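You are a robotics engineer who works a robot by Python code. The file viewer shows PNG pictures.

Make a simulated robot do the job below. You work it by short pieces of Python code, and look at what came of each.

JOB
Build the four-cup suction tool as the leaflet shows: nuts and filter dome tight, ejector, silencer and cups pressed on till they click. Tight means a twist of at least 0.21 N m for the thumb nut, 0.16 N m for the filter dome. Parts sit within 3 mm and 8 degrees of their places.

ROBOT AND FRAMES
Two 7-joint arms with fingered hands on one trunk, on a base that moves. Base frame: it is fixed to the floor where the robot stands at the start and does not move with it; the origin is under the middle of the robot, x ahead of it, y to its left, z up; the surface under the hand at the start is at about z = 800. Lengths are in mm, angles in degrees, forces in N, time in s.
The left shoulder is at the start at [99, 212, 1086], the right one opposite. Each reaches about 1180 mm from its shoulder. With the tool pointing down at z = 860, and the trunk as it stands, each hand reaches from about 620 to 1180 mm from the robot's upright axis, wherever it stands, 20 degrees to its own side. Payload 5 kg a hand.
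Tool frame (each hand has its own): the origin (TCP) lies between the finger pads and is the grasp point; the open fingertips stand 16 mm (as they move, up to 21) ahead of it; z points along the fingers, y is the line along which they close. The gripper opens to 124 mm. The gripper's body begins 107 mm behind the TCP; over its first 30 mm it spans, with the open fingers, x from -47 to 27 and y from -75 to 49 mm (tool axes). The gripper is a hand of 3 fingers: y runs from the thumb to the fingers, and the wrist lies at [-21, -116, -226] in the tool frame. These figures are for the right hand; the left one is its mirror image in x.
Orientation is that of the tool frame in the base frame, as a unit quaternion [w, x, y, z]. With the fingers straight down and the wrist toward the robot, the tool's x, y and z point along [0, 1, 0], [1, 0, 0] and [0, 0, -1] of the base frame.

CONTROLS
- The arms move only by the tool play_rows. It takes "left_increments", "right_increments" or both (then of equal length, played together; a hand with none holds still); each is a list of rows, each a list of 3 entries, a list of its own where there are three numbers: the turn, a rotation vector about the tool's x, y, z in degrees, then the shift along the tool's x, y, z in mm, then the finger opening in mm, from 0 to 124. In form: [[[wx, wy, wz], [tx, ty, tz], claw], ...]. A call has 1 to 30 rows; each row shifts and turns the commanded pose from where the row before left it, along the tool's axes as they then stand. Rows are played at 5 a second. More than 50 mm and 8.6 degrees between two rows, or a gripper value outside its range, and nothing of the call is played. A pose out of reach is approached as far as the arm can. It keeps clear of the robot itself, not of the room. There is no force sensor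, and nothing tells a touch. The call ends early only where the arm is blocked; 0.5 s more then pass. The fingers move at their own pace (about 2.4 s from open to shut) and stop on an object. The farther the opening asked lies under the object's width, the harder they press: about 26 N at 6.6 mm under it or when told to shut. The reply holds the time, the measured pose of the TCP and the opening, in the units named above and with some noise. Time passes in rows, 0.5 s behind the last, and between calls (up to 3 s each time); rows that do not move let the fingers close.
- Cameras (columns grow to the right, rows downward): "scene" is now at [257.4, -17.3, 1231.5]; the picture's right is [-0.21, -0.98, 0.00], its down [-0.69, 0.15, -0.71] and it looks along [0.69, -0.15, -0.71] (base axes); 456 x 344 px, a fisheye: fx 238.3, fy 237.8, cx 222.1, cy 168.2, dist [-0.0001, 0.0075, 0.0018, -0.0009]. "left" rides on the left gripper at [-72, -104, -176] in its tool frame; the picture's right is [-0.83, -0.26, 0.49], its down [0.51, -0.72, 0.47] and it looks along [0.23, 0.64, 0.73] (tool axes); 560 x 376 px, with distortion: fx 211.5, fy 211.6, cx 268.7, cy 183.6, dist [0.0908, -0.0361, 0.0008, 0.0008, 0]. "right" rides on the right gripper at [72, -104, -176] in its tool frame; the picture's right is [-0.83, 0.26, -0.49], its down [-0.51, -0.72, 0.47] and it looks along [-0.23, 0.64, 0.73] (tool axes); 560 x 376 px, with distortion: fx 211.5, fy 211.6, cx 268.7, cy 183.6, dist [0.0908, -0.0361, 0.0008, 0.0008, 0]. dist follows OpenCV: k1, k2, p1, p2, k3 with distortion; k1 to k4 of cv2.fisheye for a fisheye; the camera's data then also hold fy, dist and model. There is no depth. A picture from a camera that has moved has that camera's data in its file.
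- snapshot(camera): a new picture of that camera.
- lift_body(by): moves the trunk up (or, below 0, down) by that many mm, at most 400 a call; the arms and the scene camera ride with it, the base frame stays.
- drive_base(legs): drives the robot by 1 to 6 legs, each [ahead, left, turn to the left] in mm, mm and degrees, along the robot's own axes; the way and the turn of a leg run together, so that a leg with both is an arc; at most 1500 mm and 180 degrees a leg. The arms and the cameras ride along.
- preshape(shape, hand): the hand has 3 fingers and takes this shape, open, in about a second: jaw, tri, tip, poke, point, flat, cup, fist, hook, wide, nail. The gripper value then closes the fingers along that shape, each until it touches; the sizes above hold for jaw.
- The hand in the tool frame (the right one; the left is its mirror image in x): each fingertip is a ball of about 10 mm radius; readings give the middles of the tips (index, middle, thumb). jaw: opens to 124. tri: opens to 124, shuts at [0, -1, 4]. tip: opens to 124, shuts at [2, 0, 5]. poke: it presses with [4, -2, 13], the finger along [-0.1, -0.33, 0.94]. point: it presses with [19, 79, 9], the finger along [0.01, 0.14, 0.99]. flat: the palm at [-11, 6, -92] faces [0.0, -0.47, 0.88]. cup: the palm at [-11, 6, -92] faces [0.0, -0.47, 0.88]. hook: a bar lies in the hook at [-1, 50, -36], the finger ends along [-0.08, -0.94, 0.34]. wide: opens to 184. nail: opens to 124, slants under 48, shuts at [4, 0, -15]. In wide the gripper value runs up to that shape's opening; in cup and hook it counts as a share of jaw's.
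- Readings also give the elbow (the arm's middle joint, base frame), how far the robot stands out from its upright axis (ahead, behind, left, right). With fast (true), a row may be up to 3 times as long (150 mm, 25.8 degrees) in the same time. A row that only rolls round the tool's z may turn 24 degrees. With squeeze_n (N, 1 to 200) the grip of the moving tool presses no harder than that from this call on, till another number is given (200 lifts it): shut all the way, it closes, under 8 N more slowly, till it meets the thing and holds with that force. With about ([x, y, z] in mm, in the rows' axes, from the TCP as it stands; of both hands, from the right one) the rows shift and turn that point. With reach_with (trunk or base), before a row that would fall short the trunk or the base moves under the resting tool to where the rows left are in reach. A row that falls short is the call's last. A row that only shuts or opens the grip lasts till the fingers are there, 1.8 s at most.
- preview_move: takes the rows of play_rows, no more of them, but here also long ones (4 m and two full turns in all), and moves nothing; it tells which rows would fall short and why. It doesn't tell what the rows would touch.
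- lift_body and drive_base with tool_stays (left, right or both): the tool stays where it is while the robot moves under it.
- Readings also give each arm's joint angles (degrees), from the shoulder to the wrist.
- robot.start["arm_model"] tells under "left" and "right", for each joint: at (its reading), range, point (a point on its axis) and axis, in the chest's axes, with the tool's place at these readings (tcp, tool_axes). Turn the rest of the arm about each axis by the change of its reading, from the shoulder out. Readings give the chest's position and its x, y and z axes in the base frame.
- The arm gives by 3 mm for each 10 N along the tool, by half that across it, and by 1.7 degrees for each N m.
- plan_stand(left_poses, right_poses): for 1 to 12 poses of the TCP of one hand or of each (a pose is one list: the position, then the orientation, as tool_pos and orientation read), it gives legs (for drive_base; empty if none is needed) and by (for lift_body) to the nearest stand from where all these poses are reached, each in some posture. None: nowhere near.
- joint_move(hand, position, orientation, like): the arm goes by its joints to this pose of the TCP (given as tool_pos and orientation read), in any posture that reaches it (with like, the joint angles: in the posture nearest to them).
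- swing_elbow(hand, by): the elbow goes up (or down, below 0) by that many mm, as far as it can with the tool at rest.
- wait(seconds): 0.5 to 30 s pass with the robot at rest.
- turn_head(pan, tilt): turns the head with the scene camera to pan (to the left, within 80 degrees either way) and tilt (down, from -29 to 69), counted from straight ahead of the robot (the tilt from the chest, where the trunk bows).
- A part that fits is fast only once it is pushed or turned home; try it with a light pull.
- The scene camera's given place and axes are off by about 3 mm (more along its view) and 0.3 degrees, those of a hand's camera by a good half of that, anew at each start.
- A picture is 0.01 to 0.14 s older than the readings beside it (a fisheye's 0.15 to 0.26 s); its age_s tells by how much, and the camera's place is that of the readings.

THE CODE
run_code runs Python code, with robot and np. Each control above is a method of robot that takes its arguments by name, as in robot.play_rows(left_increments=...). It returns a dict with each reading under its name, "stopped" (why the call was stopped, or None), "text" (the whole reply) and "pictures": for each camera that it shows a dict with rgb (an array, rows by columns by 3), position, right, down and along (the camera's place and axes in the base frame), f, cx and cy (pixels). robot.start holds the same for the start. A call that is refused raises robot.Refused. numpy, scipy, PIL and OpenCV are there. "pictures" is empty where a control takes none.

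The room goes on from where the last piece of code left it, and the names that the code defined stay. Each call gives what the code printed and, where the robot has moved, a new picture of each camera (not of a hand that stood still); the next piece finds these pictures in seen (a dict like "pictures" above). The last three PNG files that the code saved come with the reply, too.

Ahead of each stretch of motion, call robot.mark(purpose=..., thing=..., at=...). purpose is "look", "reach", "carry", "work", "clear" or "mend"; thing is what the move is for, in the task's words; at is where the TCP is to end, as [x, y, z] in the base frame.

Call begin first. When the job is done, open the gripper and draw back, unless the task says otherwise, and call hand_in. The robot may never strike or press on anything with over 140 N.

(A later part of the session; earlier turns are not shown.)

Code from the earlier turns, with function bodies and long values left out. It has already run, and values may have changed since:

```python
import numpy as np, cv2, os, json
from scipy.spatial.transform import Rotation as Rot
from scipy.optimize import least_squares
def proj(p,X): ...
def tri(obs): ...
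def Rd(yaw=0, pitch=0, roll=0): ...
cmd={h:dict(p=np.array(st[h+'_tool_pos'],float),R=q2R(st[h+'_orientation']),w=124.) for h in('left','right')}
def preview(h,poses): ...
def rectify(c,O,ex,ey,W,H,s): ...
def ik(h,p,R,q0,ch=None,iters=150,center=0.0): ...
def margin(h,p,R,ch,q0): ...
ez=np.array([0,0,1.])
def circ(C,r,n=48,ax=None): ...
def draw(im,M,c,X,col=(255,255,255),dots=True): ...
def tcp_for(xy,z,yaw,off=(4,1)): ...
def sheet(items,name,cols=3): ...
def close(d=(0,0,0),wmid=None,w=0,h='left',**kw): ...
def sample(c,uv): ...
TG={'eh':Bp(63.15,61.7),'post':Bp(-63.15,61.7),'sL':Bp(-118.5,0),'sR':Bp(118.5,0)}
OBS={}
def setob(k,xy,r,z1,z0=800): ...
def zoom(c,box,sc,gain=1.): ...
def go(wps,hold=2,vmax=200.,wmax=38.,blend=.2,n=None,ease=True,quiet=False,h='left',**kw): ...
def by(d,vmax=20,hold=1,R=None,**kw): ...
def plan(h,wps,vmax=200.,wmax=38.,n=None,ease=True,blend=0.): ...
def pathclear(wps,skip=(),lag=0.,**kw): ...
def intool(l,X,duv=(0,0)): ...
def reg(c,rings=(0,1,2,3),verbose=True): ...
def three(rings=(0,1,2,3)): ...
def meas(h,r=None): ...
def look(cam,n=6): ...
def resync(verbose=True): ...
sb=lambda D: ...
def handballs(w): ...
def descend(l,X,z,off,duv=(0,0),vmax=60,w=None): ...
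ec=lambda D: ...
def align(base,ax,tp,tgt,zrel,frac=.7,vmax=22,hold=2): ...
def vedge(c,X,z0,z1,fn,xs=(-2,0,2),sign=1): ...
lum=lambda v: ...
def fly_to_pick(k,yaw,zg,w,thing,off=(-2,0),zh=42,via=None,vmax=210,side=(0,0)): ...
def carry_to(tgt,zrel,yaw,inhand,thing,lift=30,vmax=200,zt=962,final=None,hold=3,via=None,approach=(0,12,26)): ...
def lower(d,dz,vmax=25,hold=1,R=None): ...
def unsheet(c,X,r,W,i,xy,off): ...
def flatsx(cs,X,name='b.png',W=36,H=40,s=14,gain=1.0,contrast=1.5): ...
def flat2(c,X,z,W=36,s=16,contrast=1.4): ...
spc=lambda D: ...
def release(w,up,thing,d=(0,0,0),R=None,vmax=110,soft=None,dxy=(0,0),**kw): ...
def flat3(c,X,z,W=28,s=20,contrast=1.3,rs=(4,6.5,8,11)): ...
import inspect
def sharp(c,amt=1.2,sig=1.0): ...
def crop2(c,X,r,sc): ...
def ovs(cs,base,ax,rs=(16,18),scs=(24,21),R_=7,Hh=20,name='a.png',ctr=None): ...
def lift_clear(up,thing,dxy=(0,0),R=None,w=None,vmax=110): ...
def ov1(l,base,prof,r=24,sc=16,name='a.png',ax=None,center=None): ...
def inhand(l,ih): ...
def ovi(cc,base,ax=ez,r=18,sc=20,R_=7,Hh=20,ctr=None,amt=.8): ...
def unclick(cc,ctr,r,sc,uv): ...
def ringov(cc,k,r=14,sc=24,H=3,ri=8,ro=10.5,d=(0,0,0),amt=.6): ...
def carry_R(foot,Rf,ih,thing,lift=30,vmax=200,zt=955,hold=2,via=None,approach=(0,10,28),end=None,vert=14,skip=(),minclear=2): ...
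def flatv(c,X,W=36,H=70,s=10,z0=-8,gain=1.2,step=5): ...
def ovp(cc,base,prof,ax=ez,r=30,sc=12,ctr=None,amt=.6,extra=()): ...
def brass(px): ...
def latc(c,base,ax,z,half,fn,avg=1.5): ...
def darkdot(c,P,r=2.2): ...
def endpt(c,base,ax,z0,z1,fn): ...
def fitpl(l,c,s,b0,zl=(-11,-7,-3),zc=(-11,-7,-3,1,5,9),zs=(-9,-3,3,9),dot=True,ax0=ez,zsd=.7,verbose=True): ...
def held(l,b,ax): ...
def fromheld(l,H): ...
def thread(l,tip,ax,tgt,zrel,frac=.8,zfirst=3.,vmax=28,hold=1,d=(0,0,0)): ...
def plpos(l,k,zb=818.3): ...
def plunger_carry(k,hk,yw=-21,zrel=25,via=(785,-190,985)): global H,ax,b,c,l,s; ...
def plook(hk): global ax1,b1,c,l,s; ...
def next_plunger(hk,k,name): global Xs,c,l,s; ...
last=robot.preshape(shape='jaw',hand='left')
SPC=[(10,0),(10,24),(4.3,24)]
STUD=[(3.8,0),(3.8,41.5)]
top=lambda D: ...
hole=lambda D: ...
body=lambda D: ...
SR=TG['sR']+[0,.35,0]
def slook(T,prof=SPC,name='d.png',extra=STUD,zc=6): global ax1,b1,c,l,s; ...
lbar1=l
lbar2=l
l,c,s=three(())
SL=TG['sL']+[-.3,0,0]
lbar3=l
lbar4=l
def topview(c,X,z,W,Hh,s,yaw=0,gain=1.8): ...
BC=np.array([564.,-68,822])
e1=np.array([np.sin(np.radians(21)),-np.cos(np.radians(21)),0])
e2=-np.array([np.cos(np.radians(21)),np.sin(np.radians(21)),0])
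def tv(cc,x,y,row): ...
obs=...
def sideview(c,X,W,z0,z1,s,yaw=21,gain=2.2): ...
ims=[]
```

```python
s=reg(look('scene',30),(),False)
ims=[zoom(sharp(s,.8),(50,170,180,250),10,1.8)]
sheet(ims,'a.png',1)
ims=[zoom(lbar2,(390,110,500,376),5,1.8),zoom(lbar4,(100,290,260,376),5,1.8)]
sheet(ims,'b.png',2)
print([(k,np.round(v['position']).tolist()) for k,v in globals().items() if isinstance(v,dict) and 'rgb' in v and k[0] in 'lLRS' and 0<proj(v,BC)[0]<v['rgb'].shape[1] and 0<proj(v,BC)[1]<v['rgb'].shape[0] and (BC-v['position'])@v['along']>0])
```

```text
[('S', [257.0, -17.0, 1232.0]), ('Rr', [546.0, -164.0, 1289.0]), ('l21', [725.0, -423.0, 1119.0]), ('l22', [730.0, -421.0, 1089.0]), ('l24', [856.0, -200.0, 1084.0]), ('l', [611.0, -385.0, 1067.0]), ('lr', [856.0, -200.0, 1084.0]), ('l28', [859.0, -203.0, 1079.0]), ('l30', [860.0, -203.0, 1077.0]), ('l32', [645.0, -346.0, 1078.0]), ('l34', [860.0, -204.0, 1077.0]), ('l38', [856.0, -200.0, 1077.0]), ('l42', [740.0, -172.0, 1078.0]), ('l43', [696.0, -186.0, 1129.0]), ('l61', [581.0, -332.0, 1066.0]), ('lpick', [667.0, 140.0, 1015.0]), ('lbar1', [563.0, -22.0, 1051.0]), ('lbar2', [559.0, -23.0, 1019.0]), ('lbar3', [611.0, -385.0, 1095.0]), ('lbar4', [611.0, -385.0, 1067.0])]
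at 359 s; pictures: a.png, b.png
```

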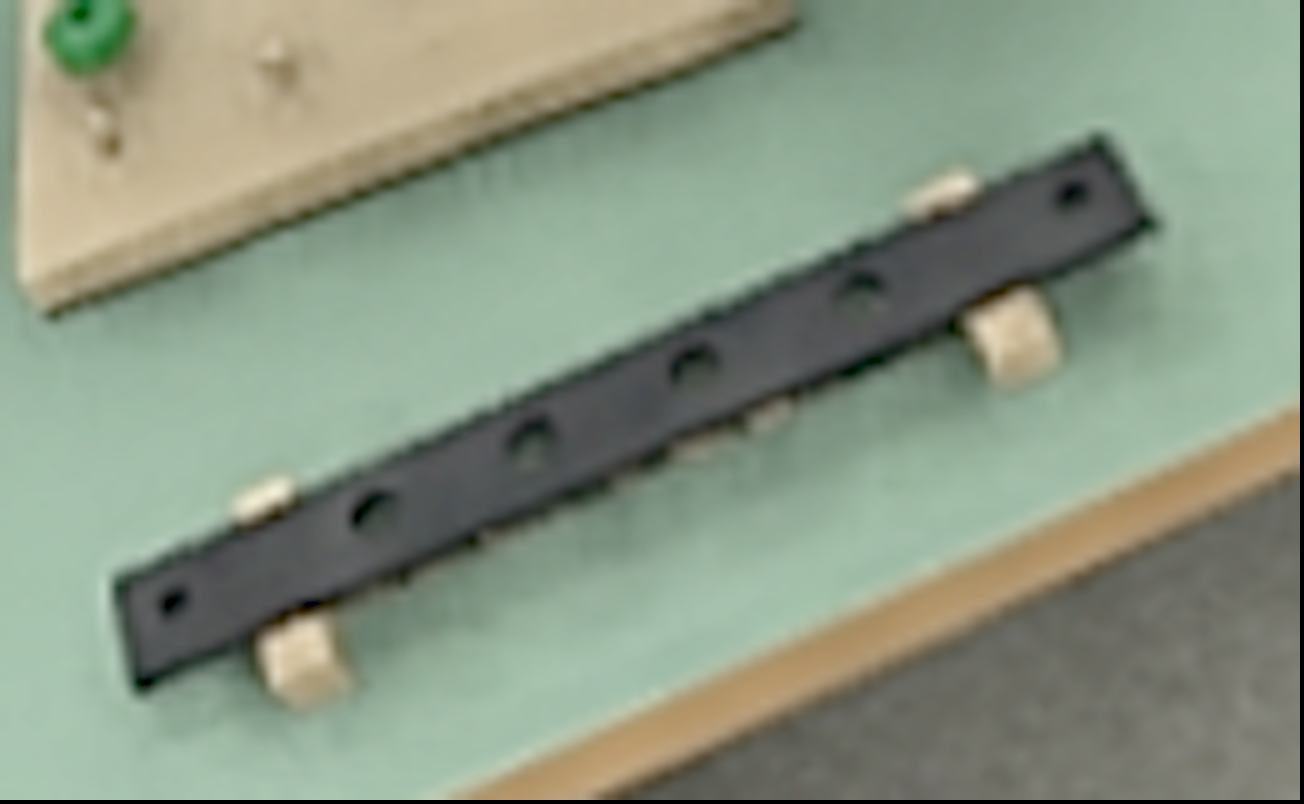

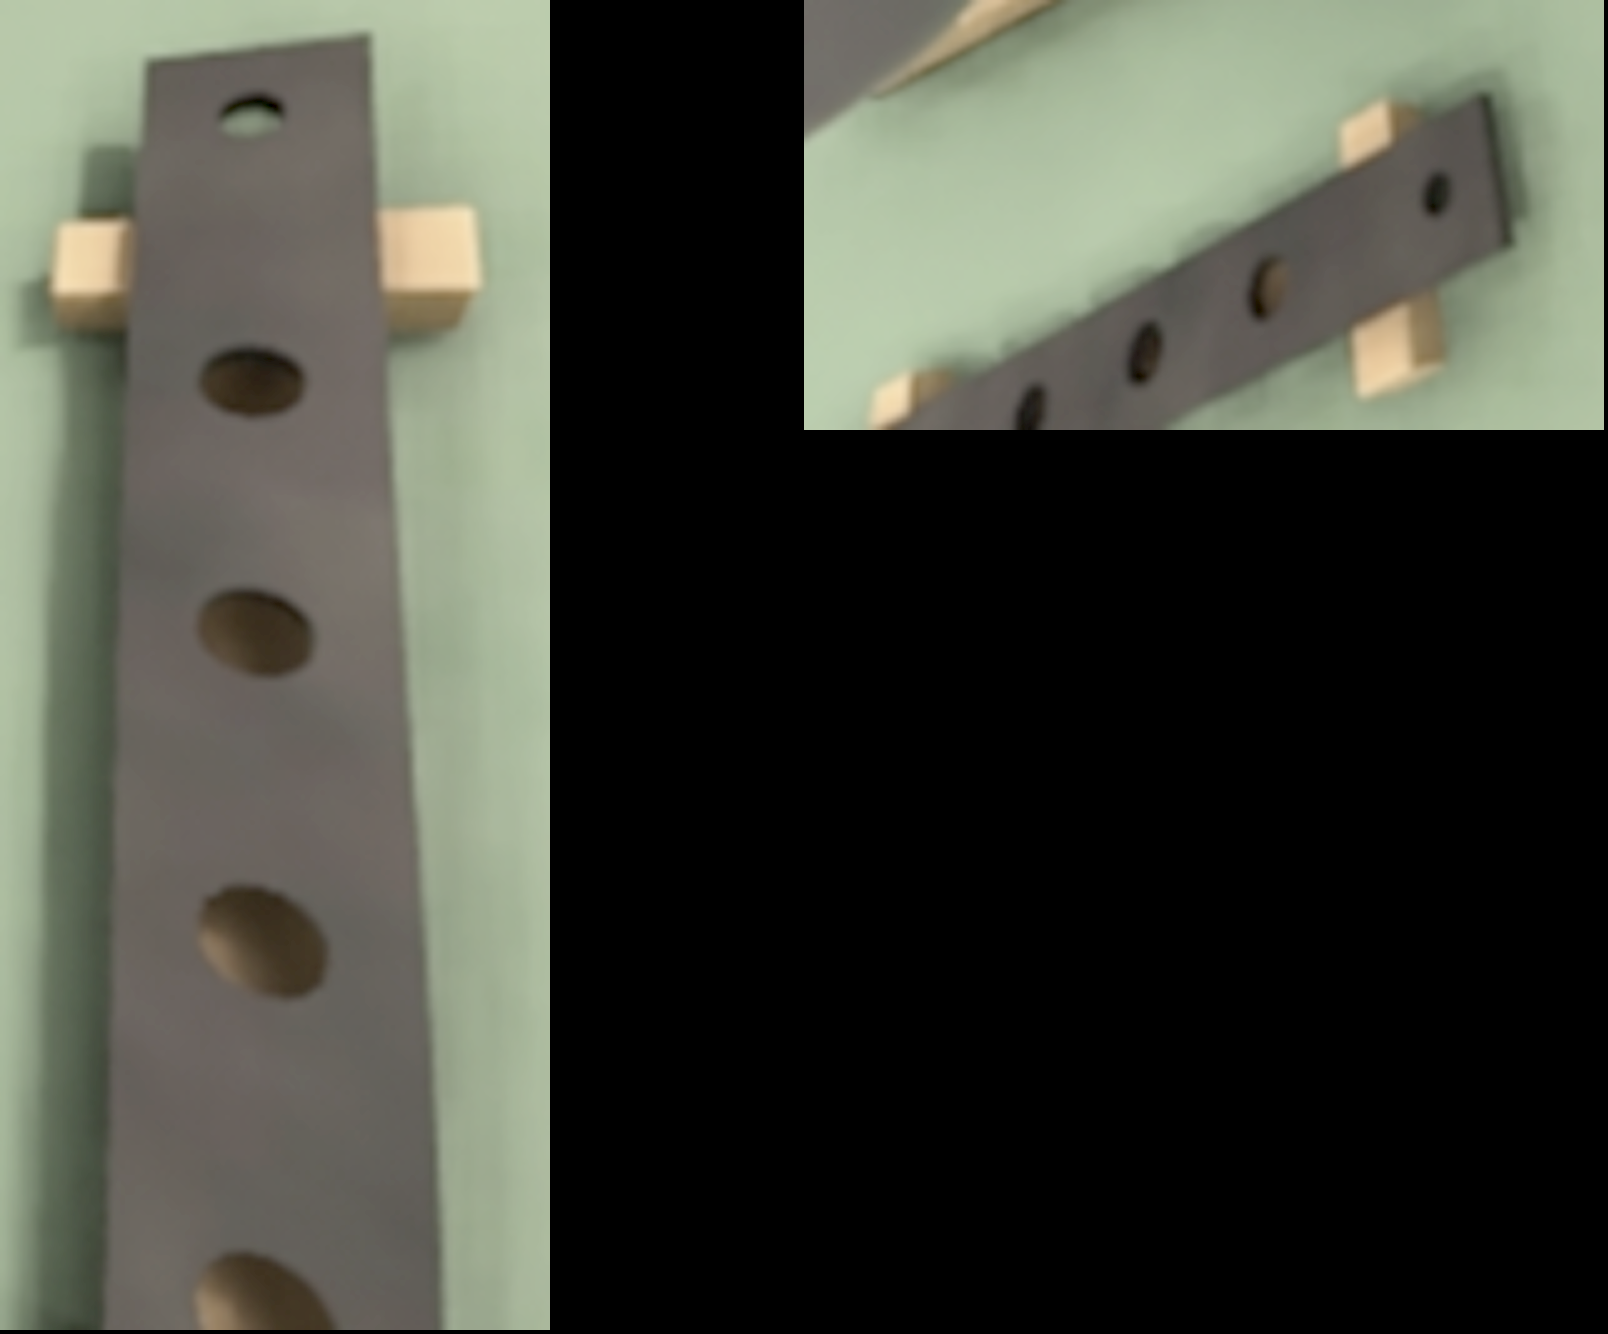

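```python
BAR=np.r_[(BC+e2*.9)[:2],818.7]
g=tcp_for(BAR,820.3,21.1,(3.,-.3))
p=cmd['left']['p'].copy();R=cmd['left']['R']
old=dict(cmd['left'])
wps=[(p+[0,0,50],None,31),(np.array([620,-170,925.]),Rd(20.5),46),(g+[6,-10,60],Rd(21.1),46),(g+[0,0,30],),(g,None,None,60)]
poses=plan('left',wps,blend=.15);print(len(poses));print(preview('left',poses)[:1500])
print([k for k in last if 'chest' in k or 'body' in k or 'trunk' in k])
for k in last:
    if 'chest' in k: print(k,last[k])
```

```text
13
every row is in reach
left fingertips at the last pose, as now bent (base frame): [[572.0, -76.0, 817.0], [571.0, -51.0, 816.0], [549.0, -76.0, 817.0]]
['trunk travel left (down, up)', 'chest position', 'chest axes']
chest position [64.1, -240.3, 1100.3]
chest axes [[0.8086, 0.0085, -0.5884], [-0.0105, 0.9999, 0.0], [0.5883, 0.0062, 0.8086]]
at 359 s; pictures: scene
```

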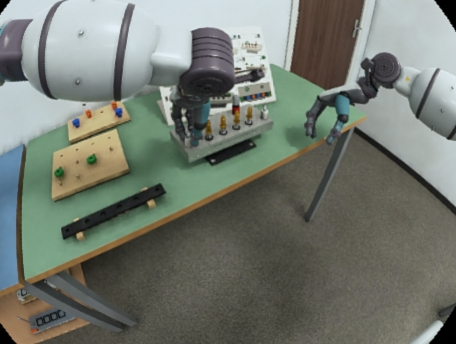

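```python
release(31,44,'white spacer on the left stud',soft=[18],dxy=(-2,2))
setob('spL',TG['sL'],10,893)
l,c,s=three(());ims=[ovp(l,SL,SPC,r=30,sc=10,extra=[(SL,STUD)]),ovp(c,SL,SPC,r=30,sc=10,extra=[(SL,STUD)])]
robot.mark(purpose='reach',thing='black bar',at=g.round().tolist())
wps=[(np.array([640,-195,925.]),Rd(20.5),46),(g+[6,-12,58],Rd(21.1),46),(g+[0,0,28],None,None,90)]
print(pathclear(wps,blend=.15))
go(wps,blend=.15,hold=2)
l=look('left');print(l['tp'][0]-g)
sheet(ims,'d.png',2)
sheet([topview(l,BAR,818.7,300,70,6,21.1)],'a.png',1)
```

```text
released t 362.1 [ 690.  -274.6  935.6] 28.9 None
tcp [689.08, -274.68, 937.07] tcp-cmd [-0.7 -0.1  0.2]
(17.8, 'sL', [670.0, -243.0, 932.0])
t=364.6 rows 12 pos [565.8 -72.4 847.1] read-cmd [ 1.3 -1.4 -1.2] rot [-0.31, 0.35, -0.16] w 44.7 None J [147, 52, -115, 141, 57, -87, 112]
[ 0.8 -0.2 27.4]
at 365 s; pictures: scene, left, d.png, a.png
```

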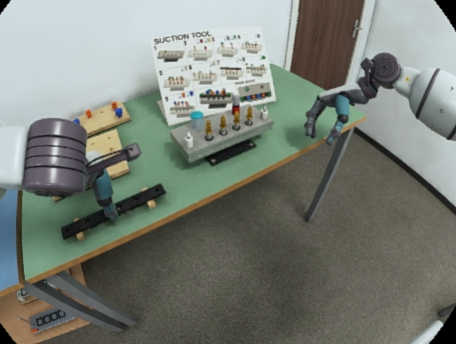

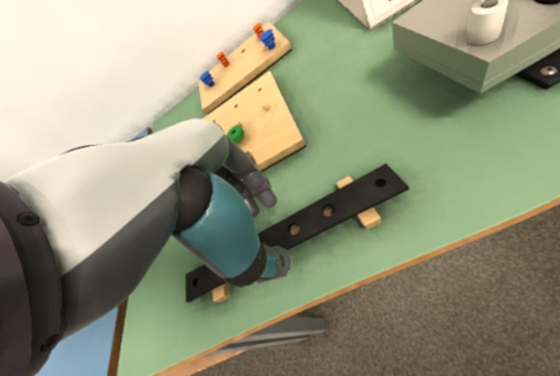

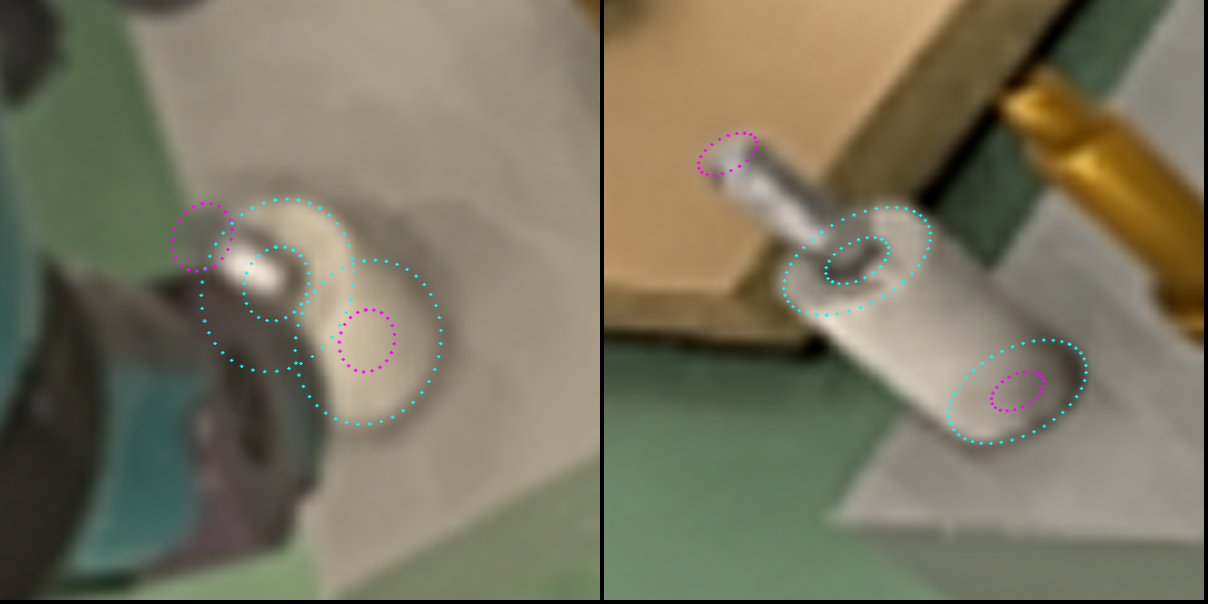

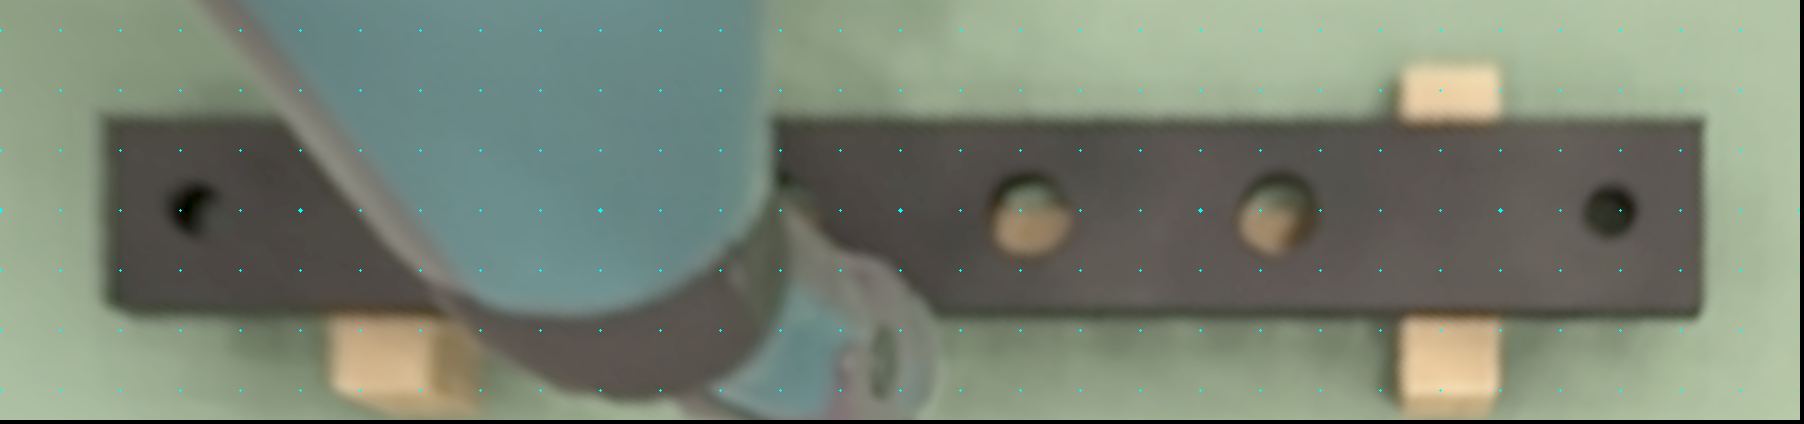

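```python
BAR=BAR+e1*.5+e2*.3
descend(l,BAR,820.8,(2.5,-.3),w=42,vmax=50)
l=look('left');print(l['tp'][0],meas('left')[0],intool(l,BAR),last['left_fingertips'])
s=look('scene',16)
sheet([topview(l,BAR,818.7,300,70,6,21.1)],'a.png',1)
sheet([zoom(sharp(s,.8),(85,180,145,240),10,1.6),zoom(l,(220,180,320,290),6,1.5)],'d.png',2)
```

```text
part in tool [ 3.  -1.1 29. ] shift [-0.9  0.2  0. ] -26.9
t=365.9 rows 6 pos [565.3 -71.  822.4] read-cmd [ 1.7 -0.2  1.1] rot [-0.31, 0.35, -0.16] w 42.3 None J [144, 51, -117, 141, 53, -86, 114]
[563.9 -70.3 822.3] [565.3 -71.  822.4] [ 1.6 -0.2  3.6] [[-8.5, 31.0, 5.4], [15.7, 30.1, 4.3], [-0.1, -32.0, 4.2]]
at 366 s; pictures: scene, left, a.png, d.png
```

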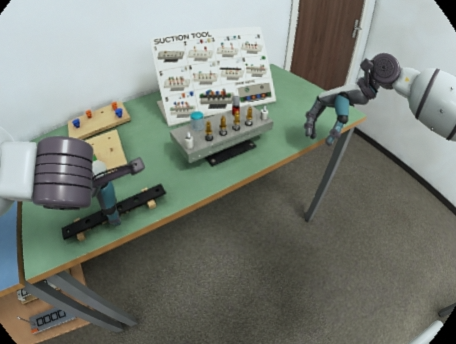

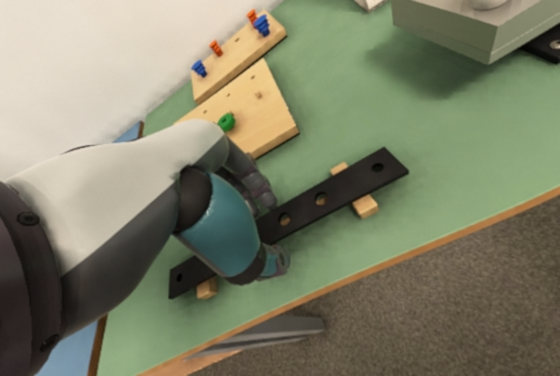

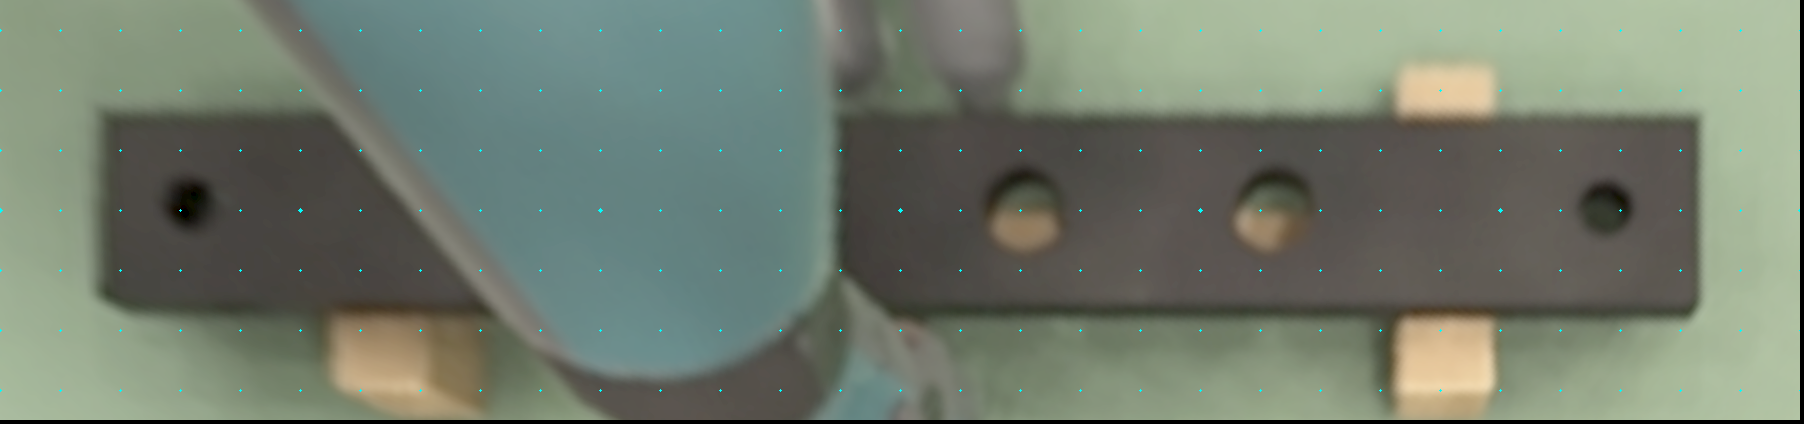

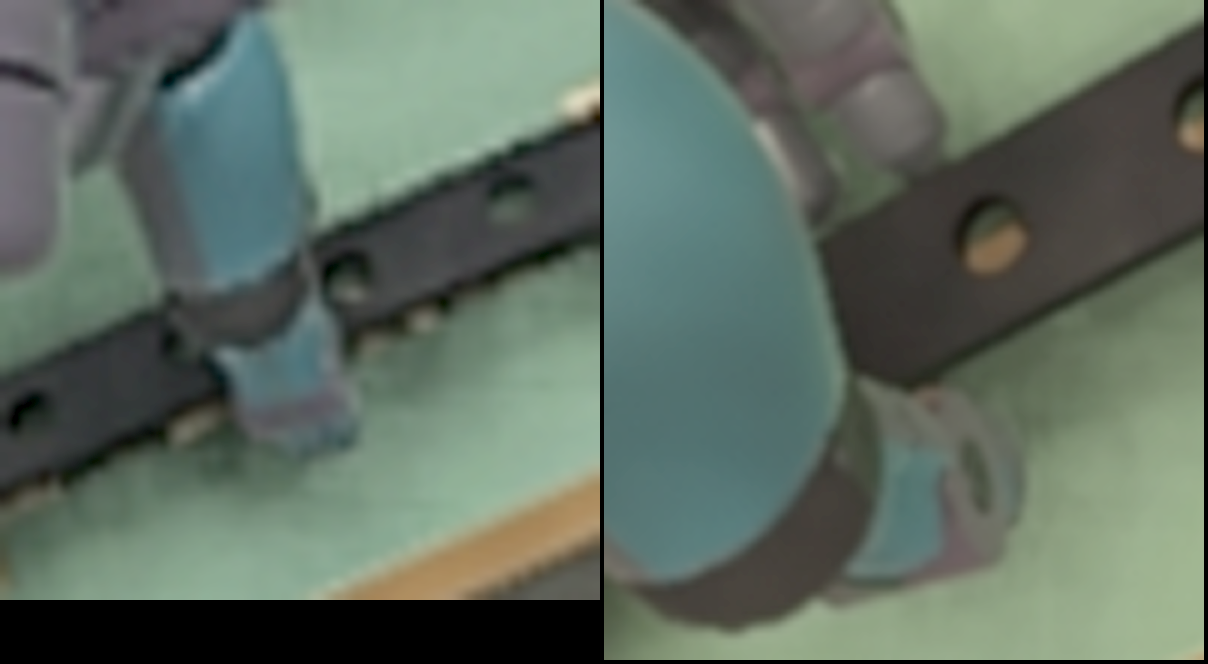

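```python
close(d=(0,0,-2.0),wmid=37,squeeze_n=24)
l=look('left');print(l['tp'][0],meas('left')[0],intool(l,BAR),last['left_fingertips'])
sheet([topview(l,BAR,818.7,300,70,6,21.1)],'a.png',1)
lbar5=l
```

```text
t=367.5 closed pos [562.8 -70.3 819.2] bias [-0.8  0.5 -0.1] w 26.8 tips [[-9.0, 21.1, 5.3], [14.3, 22.4, 4.8], [0.3, -25.2, 2.8]] None
[562.  -69.4 819.8] [562.8 -70.3 819.2] [0.1 1.2 1.1] [[-9.0, 21.1, 5.3], [14.3, 22.4, 4.8], [0.3, -25.2, 2.8]]
at 368 s; pictures: scene, left, a.png
```

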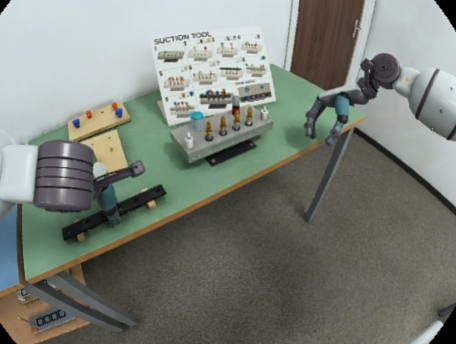

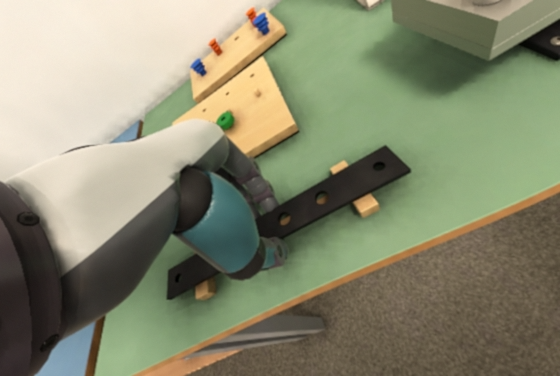

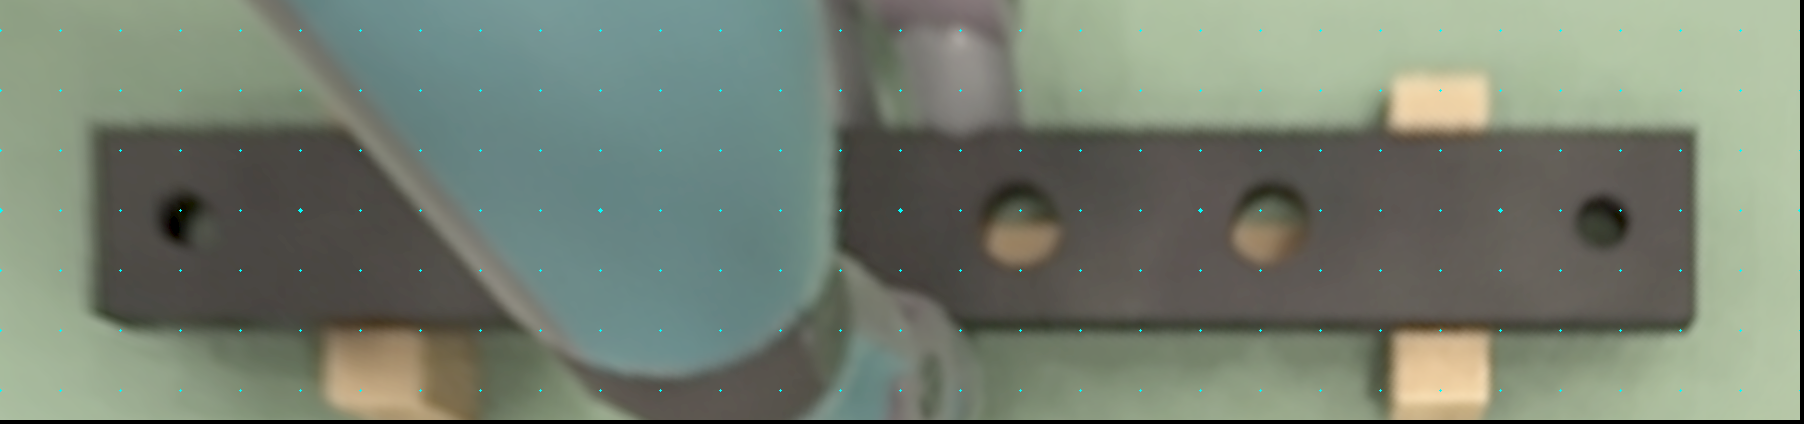

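```python
RC=np.array([731.39,-380.03,868.5])
robot.mark(purpose='carry',thing='black bar',at=[731,-382,900])
by((1,-1,22),vmax=60,hold=0)
l=look('left');print(last['left_fingertips'],last['left_width'])
BL,BW,BT=266.5,30.5,6.
def boxpts(C,Rb): # C: centre of top face; Rb columns: u (right), v (away), up
    return np.array([C+Rb@np.array([su*BL/2,sv*BW/2,-k*BT]) for k in(0,1) for su,sv in((-1,-1),(1,-1),(1,1),(-1,1))])
def barR(yaw): return np.c_[[np.sin(np.radians(yaw)),-np.cos(np.radians(yaw)),0],[np.cos(np.radians(yaw)),np.sin(np.radians(yaw)),0],ez]
HU=[-118.2,-63.15,-21.05,21.05,63.15,118.2];HR=[4.5,6.4,6.4,6.4,6.4,4.5]
def ovbar(cc,C,Rb,box=None,sc=4,gain=1.6):
    P=boxpts(C,Rb)
    if box is None:
        uv=proj(cc,P);box=(max(0,int(uv[:,0].min()-14)),max(0,int(uv[:,1].min()-14)),int(uv[:,0].max()+14),int(uv[:,1].max()+24))
    im=np.ascontiguousarray(zoom(cc,box,sc,gain));M=np.array([[sc,0,-sc*box[0]+(sc-1)/2],[0,sc,-sc*box[1]+(sc-1)/2]],float)
    for i,j in((0,1),(1,2),(2,3),(3,0),(4,5),(5,6),(7,4)):
        n=int(np.linalg.norm(P[i]-P[j])/4)+1;draw(im,M,cc,P[i]+np.linspace(0,1,n)[:,None]*(P[j]-P[i]),(0,255,255) if i<4 else (255,0,255))
    for u,r_ in zip(HU,HR): draw(im,M,cc,circ(C+Rb[:,0]*u,r_,16,Rb[:,2]),(255,255,0))
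    return im
p5,R5=lbar5['tp'];C5=BAR-e1*1.3+e2*1.8;HB=(R5.T@(C5-p5),R5.T@barR(21.0))
def barnow(l): p,R=l['tp'];return p+R@HB[0],R@HB[1]
sheet([ovbar(lbar5,*barnow(lbar5),sc=6),ovbar(l,*barnow(l),sc=6)],'a.png',1)
```

```text
t=368.7 rows 4 pos [564.7 -71.8 840.9] read-cmd [ 0.1  0.  -0.4] rot [-0.31, 0.35, -0.16] w 26.1 None J [147, 51, -116, 141, 56, -87, 113]
[[-8.0, 21.2, 5.0], [14.3, 22.4, 4.8], [0.3, -25.2, 2.8]] 26.1
at 369 s; pictures: scene, left
```

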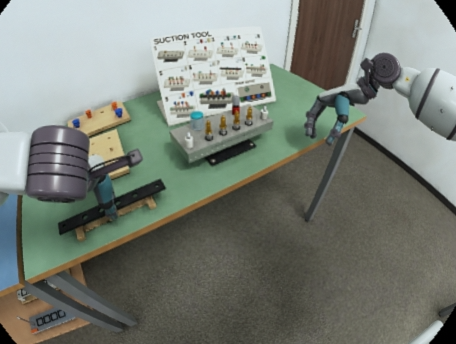

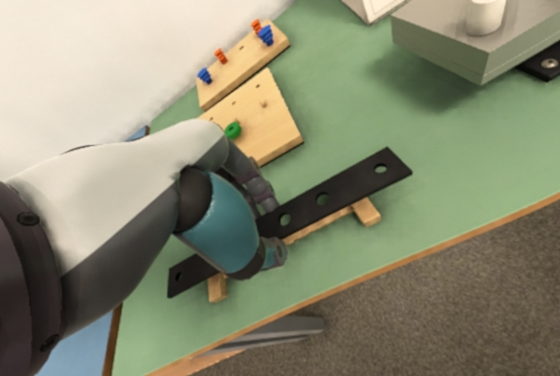

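```python
Rf=Rd(20.9);hv=RC+[0,0,65]-Rf@HB[0]-np.array([-.3,.4,.3]);p=cmd['left']['p'].copy()
wps=[(p+[6,-6,60],None,None,120),(p+[30,-50,108],None,None,150),(hv+[-22,34,24],Rf,None,160),(hv+[0,0,12],None,None,100),(hv,None,None,40)]
poses=plan('left',wps,blend=.2)
# clearance of the bar to studs, plungers, dome and the block along the way
worst=1e9
for pp,RR,_ in poses:
    C=pp+RR@HB[0];Rb=RR@HB[1]
    for k,(cc_,r_,z0,z1) in list(OBS.items()):
        d=Rb.T@(np.r_[cc_,z1]-C);gap=np.linalg.norm([max(abs(d[0])-BL/2-r_,0),max(abs(d[1])-BW/2-r_,0),max(-d[2]-BT,0)])
        if gap<worst: worst=gap;wk=(k,np.round(pp))
print(worst,wk,len(poses));assert worst>4
go(wps,blend=.2,hold=3)
l,c,s=three(());C,Rb=barnow(l);print(C-RC,np.degrees(Rot.from_matrix(Rb@barR(20.8).T).as_rotvec()))
sheet([ovbar(l,C,Rb,sc=6)],'a.png',1);sheet([ovbar(c,C,Rb,sc=6)],'b.png',1);sheet([ovbar(s,C,Rb,sc=12)],'d.png',1)
```

```text
6.111796257293156 ('h4', array([ 733., -382.,  934.])) 19
t=373.2 rows 22 pos [ 734.4 -382.7  934.3] read-cmd [ 1.7 -1.1  0. ] rot [-0.28, 0.19, 0.04] w 25.9 None J [145, 10, -102, 98, 72, -90, 108]
tcp [733.16, -383.0, 935.34] tcp-cmd [ 0.4 -1.5  1. ]
[ 0.7 -1.9 65.7] [ 0.  -0.2  0.1]
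at 373 s; pictures: scene, left, a.png, b.png, d.png
```

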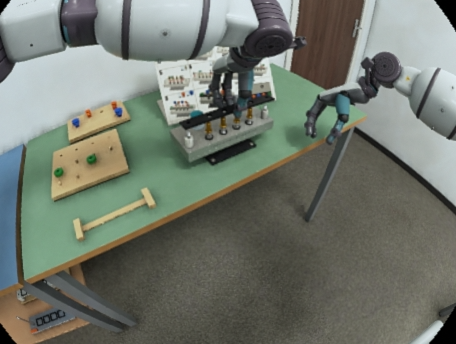

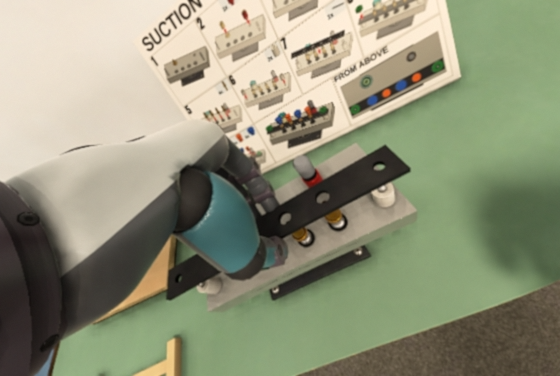

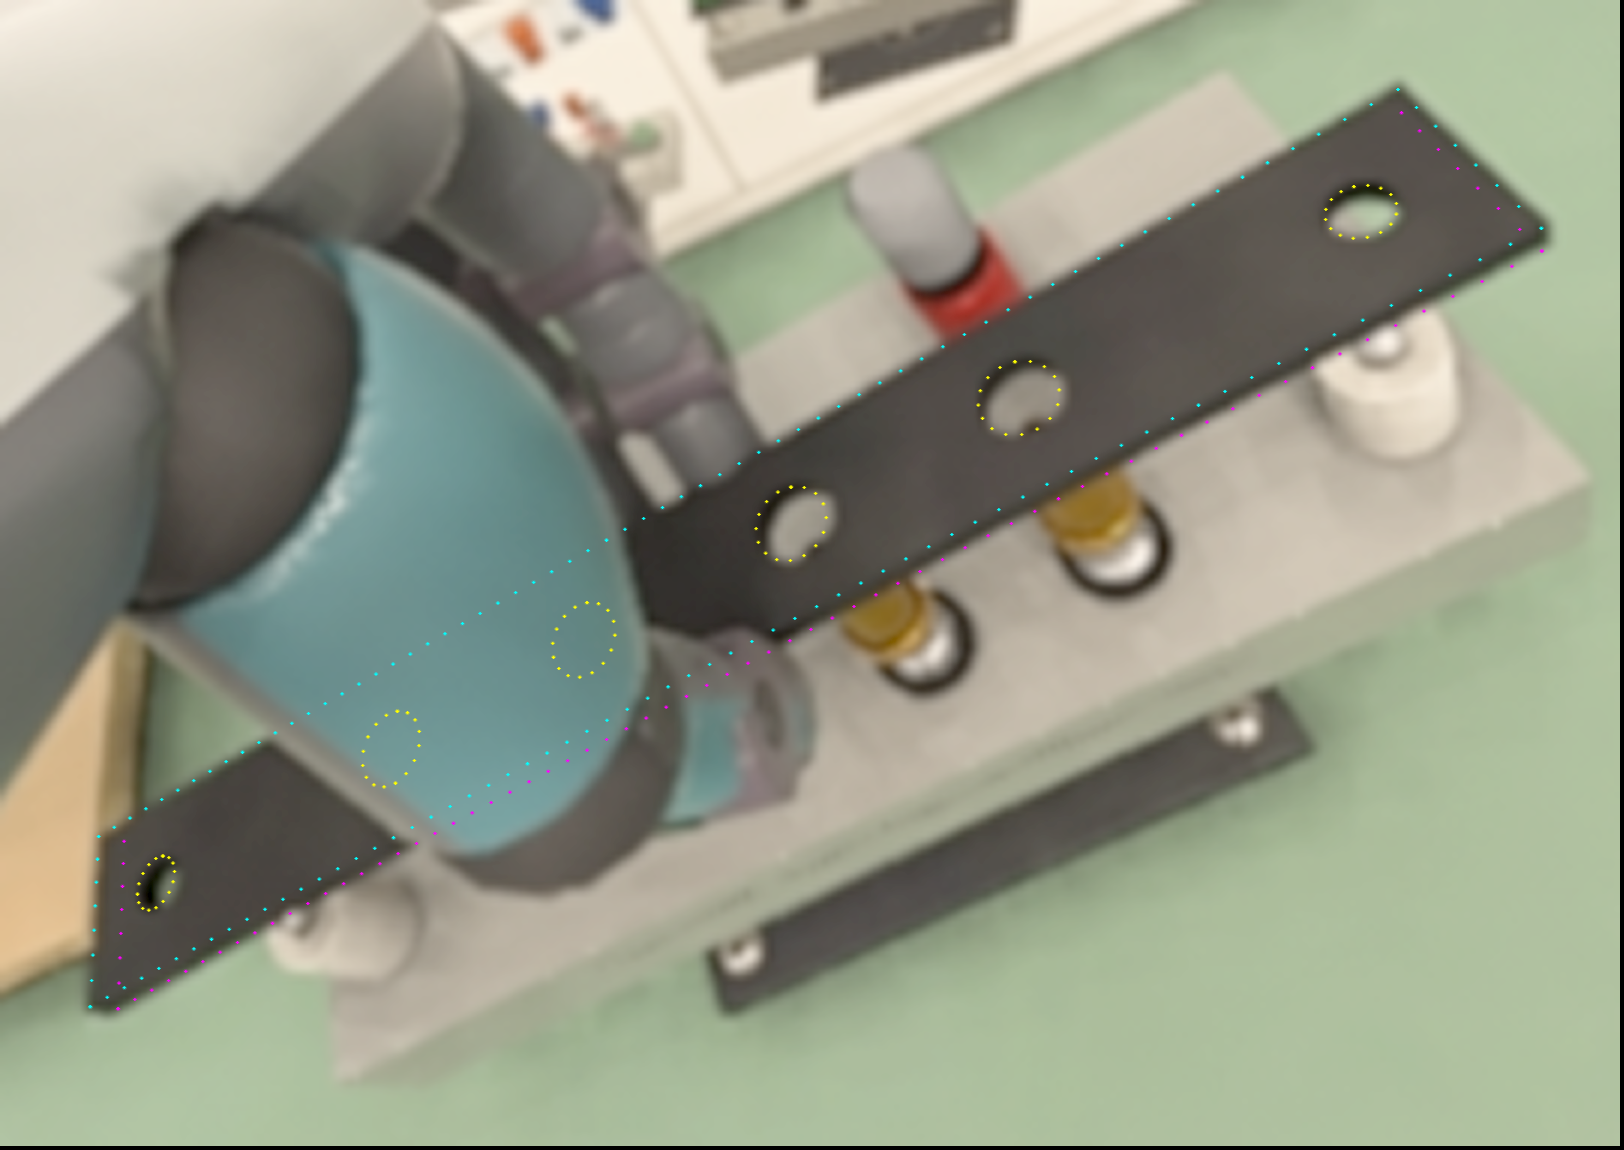

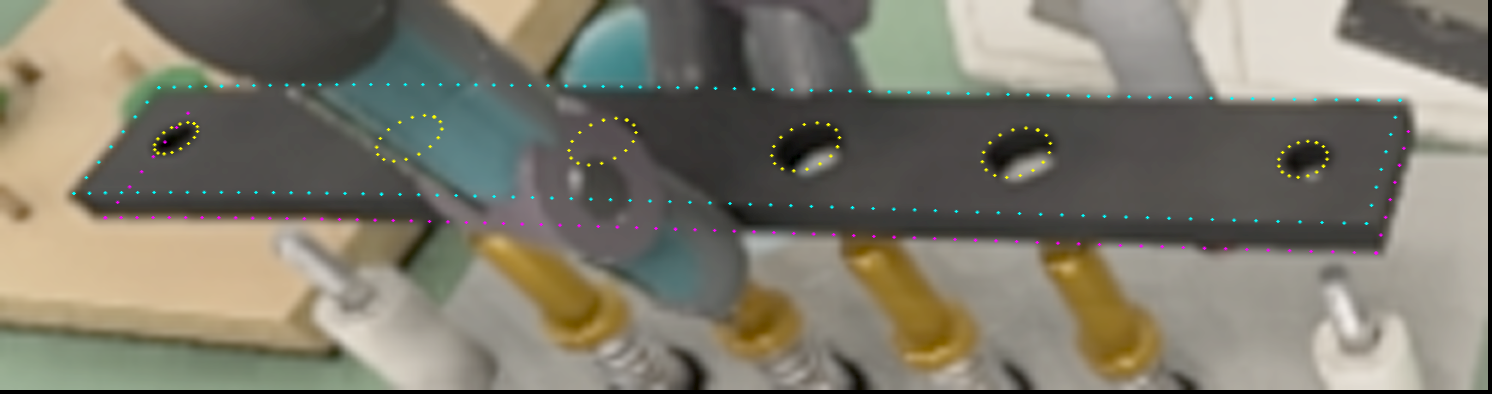

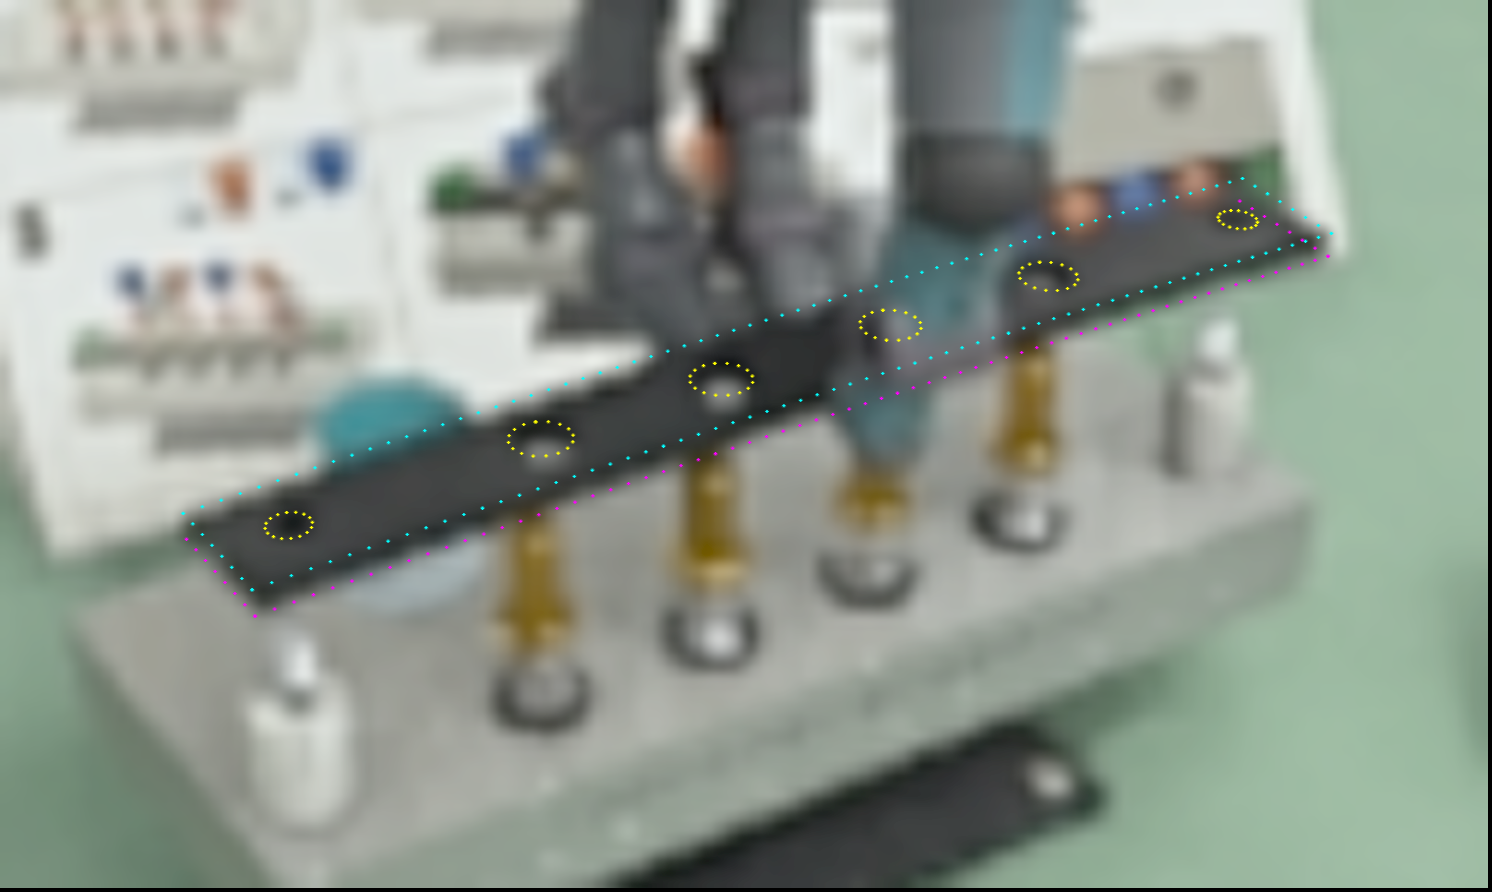

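```python
def lum_(px): return np.asarray(px,float)@np.array([.3,.5,.2])
def baredges(cc,C,Rb,rng=2.,dims=None):
    L_,W_,T_=dims or (BL,BW,BT)
    V=np.array([[su*.5,sv*.5,-k] for k in(0,1) for su,sv in((-1,-1),(1,-1),(1,1),(-1,1))]);P=C+(V*[L_,W_,T_])@Rb.T;uv=proj(cc,P)
    h=cv2.convexHull((uv*100).astype(np.float32),returnPoints=False).ravel();ob=[];mid=uv.mean(0)
    for i,j in zip(h,np.roll(h,-1)):
        ln=np.linalg.norm(P[i]-P[j])
        if ln<20: continue
        for t in np.linspace(0,1,int(ln/(5 if ln>50 else 3.5))+2)[1:-1]:
            if ln<50 and not .15<t<.85: continue
            v=V[i]+t*(V[j]-V[i]);X=C+Rb@(v*[L_,W_,T_]);u=proj(cc,X);tt=proj(cc,X+(P[j]-P[i])/ln)-u;tt/=np.linalg.norm(tt);n=np.array([-tt[1],tt[0]])
            if n@(u-proj(cc,C+Rb@(v*[L_*.9 if ln>50 else 0,0,T_*.5])))<0: n=-n
            xs=np.linspace(-rng-2,rng+2,int((2*rng+4)*10)+1);g=np.mean([lum_(sample(cc,u+a*tt+xs[:,None]*n)) for a in(-.7,0,.7)],0)
            ins,out=g[:8].mean(),g[-8:].mean()
            if ins>75 or out-ins<45 or g[:8].std()>4 or g[-8:].std()>7: continue
            lin=lambda x:(np.maximum(x,0)/255.)**1.
            k=np.argmax(lin(g)>(lin(ins)+lin(out))/2)
            if abs(xs[k])<=rng: ob.append((v,u+n*xs[k],n))
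    return ob
def fitbar(cams,C,Rb,verbose=True,free=True):
    x=np.zeros(9);sg=np.array([2,2,2,1,1,1,.4,.4,.4])
    pose=lambda x:(C+x[:3],Rot.from_rotvec(np.radians(x[3:6])).as_matrix()@Rb,np.array([BL,BW,BT])+x[6:])
    for it in range(3):
        C1,R1,D1=pose(x);obs=[baredges(cc,C1,R1,2. if it==0 else 1.3,tuple(D1)) for cc in cams]
        def f(x):
            C1,R1,D1=pose(x);r=[x/sg]
            for cc,ob in zip(cams,obs):
                if ob:
                    Vv=np.array([o[0] for o in ob]);r.append(((proj(cc,C1+(Vv*D1)@R1.T)-np.array([o[1] for o in ob]))*np.array([o[2] for o in ob])).sum(1)/.5)
            return np.concatenate(r)
        so=least_squares(f,x,loss='cauchy',f_scale=1.);x=so.x
    C1,R1,D1=pose(x)
    if verbose: print('n',[len(o) for o in obs],'rms',np.round(np.median(np.abs(so.fun[9:]))*.5,2),'dx',np.round(x,2).tolist(),'sd',np.round(np.sqrt(np.diag(np.linalg.inv(so.jac.T@so.jac))),2).tolist())
    return C1,R1
def barrep(C,Rb):
    B0=barR(20.8)
    for nm,u,T in(('L',-118.3,SL),('R',118.3,SR)):
        print(nm,'bottom of hole rel. stud (u,v,z)',np.round(B0.T@(C+Rb@[u,0,-BT]-T),2).tolist())
    print('centre',np.round(B0.T@(C-RC),2).tolist(),'rot about u,v,z',np.round(np.degrees(Rot.from_matrix(B0.T@Rb).as_rotvec()),2).tolist())
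barrep(C,Rb)
for cams in((l,c,s),(l,c),(l,)):
    C1,R1=fitbar(cams,C,Rb);barrep(C1,R1)
C1,R1=fitbar((l,c,s),C,Rb,False)
```

```text
L bottom of hole rel. stud (u,v,z) [2.3, 0.02, 59.58]
R bottom of hole rel. stud (u,v,z) [2.12, 0.21, 59.86]
centre [1.99, 0.02, 65.74] rot about u,v,z [0.21, -0.07, 0.15]
n [69, 68, 64] rms 0.1 dx [0.33, -0.48, -0.12, 0.2, 0.28, 0.4, 1.47, 0.75, -0.01] sd [0.15, 0.21, 0.21, 0.28, 0.66, 0.07, 0.44, 0.28, 0.32]
L bottom of hole rel. stud (u,v,z) [2.85, -0.69, 60.06]
R bottom of hole rel. stud (u,v,z) [2.65, 1.16, 59.15]
centre [2.56, 0.15, 65.62] rot about u,v,z [0.03, 0.22, 0.55]
n [70, 68] rms 0.1 dx [0.32, -0.42, -0.11, 0.2, 0.2, 0.38, 1.56, 0.7, 0.06] sd [0.15, 0.38, 0.26, 0.32, 0.68, 0.09, 0.73, 0.29, 0.33]
L bottom of hole rel. stud (u,v,z) [2.79, -0.63, 60.02]
R bottom of hole rel. stud (u,v,z) [2.6, 1.14, 59.21]
centre [2.5, 0.17, 65.63] rot about u,v,z [0.09, 0.2, 0.53]
n [71] rms 0.02 dx [-0.39, -0.83, 1.26, 0.06, -0.04, 0.25, 0.01, 0.35, 0.11] sd [0.57, 0.45, 0.67, 0.55, 0.89, 0.25, 0.4, 0.36, 0.44]
L bottom of hole rel. stud (u,v,z) [2.94, -1.15, 60.92]
R bottom of hole rel. stud (u,v,z) [2.75, 0.09, 61.04]
centre [2.63, -0.64, 67.0] rot about u,v,z [0.27, -0.03, 0.4]
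at 373 s; pictures: none, as the robot has not moved
```

```python
def barmove(l,C,Rb,zb,gain=1.,zfirst=2.,vmax=14,rot=True,hold=2):
    B0=barR(20.8);PL_=C+Rb@[-118.3,0,-BT];PR_=C+Rb@[118.3,0,-BT];eL=B0.T@(PL_-SL);eR=B0.T@(PR_-SR)
    w=B0@np.array([0,(eR[2]-eL[2])/236.6,-(eR[1]-eL[1])/236.6])*(gain if rot else 0);Q=Rot.from_rotvec(w).as_matrix()
    m=(PL_+PR_)/2;d=-B0@((eL+eR)/2*[1,1,0])*gain;dz=zb-(eL[2]+eR[2])/2;off=l['tp'][0]-m
    p1=cmd['left']['p']+(Q@off-off)+d;R1=Q@cmd['left']['R'];print('move',d,round(dz,1),np.degrees(w))
    return go([(p1+[0,0,-min(zfirst,-dz*.3)],R1,None,7),(p1+[0,0,dz],None,None,vmax)],blend=.03,hold=hold)
def barlook():
    global l,c,s,C1,R1,HB
    l,c,s=three(());C,Rb=barnow(l);print('rigid:');barrep(C,Rb);C1,R1=fitbar((l,c,s),C,Rb);barrep(C1,R1);print(last['left_fingertips'])
    sheet([ovbar(l,C1,R1,sc=4),ovbar(c,C1,R1,sc=5)],'a.png',1)
p,R=l['tp'];HB=(R.T@(C1-p),R.T@R1)
barmove(l,C1,R1,45.5,gain=.85)
barlook()
```

```text
move [-1.   2.1  0. ] -14.1 [-0.2 -0.1 -0.4]
t=375.5 rows 11 pos [ 731.5 -382.2  921.1] read-cmd [-0.2 -2.8  0.9] rot [-0.01, 0.2, -0.25] w 25.5 None J [144, 10, -103, 98, 71, -89, 108]
tcp [730.98, -381.79, 921.09] tcp-cmd [-0.7 -2.4  0.9]
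rigid:
L bottom of hole rel. stud (u,v,z) [0.93, -1.15, 45.81]
R bottom of hole rel. stud (u,v,z) [0.75, -1.54, 44.89]
centre [0.65, -1.44, 51.37] rot about u,v,z [0.16, 0.22, 0.01]
n [73, 69, 67] rms 0.11 dx [0.06, -0.33, -0.06, -0.2, 0.77, -0.12, 0.85, 1.06, -0.04] sd [0.17, 0.21, 0.22, 0.33, 0.82, 0.08, 0.47, 0.31, 0.35]
L bottom of hole rel. stud (u,v,z) [1.25, -1.03, 45.93]
R bottom of hole rel. stud (u,v,z) [1.07, -1.94, 44.65]
centre [0.98, -1.5, 51.3] rot about u,v,z [-0.63, 0.31, -0.12]
[[-9.0, 22.1, 5.2], [14.3, 22.4, 4.8], [-1.3, -23.6, 3.2]]
at 376 s; pictures: scene, left, a.png
```

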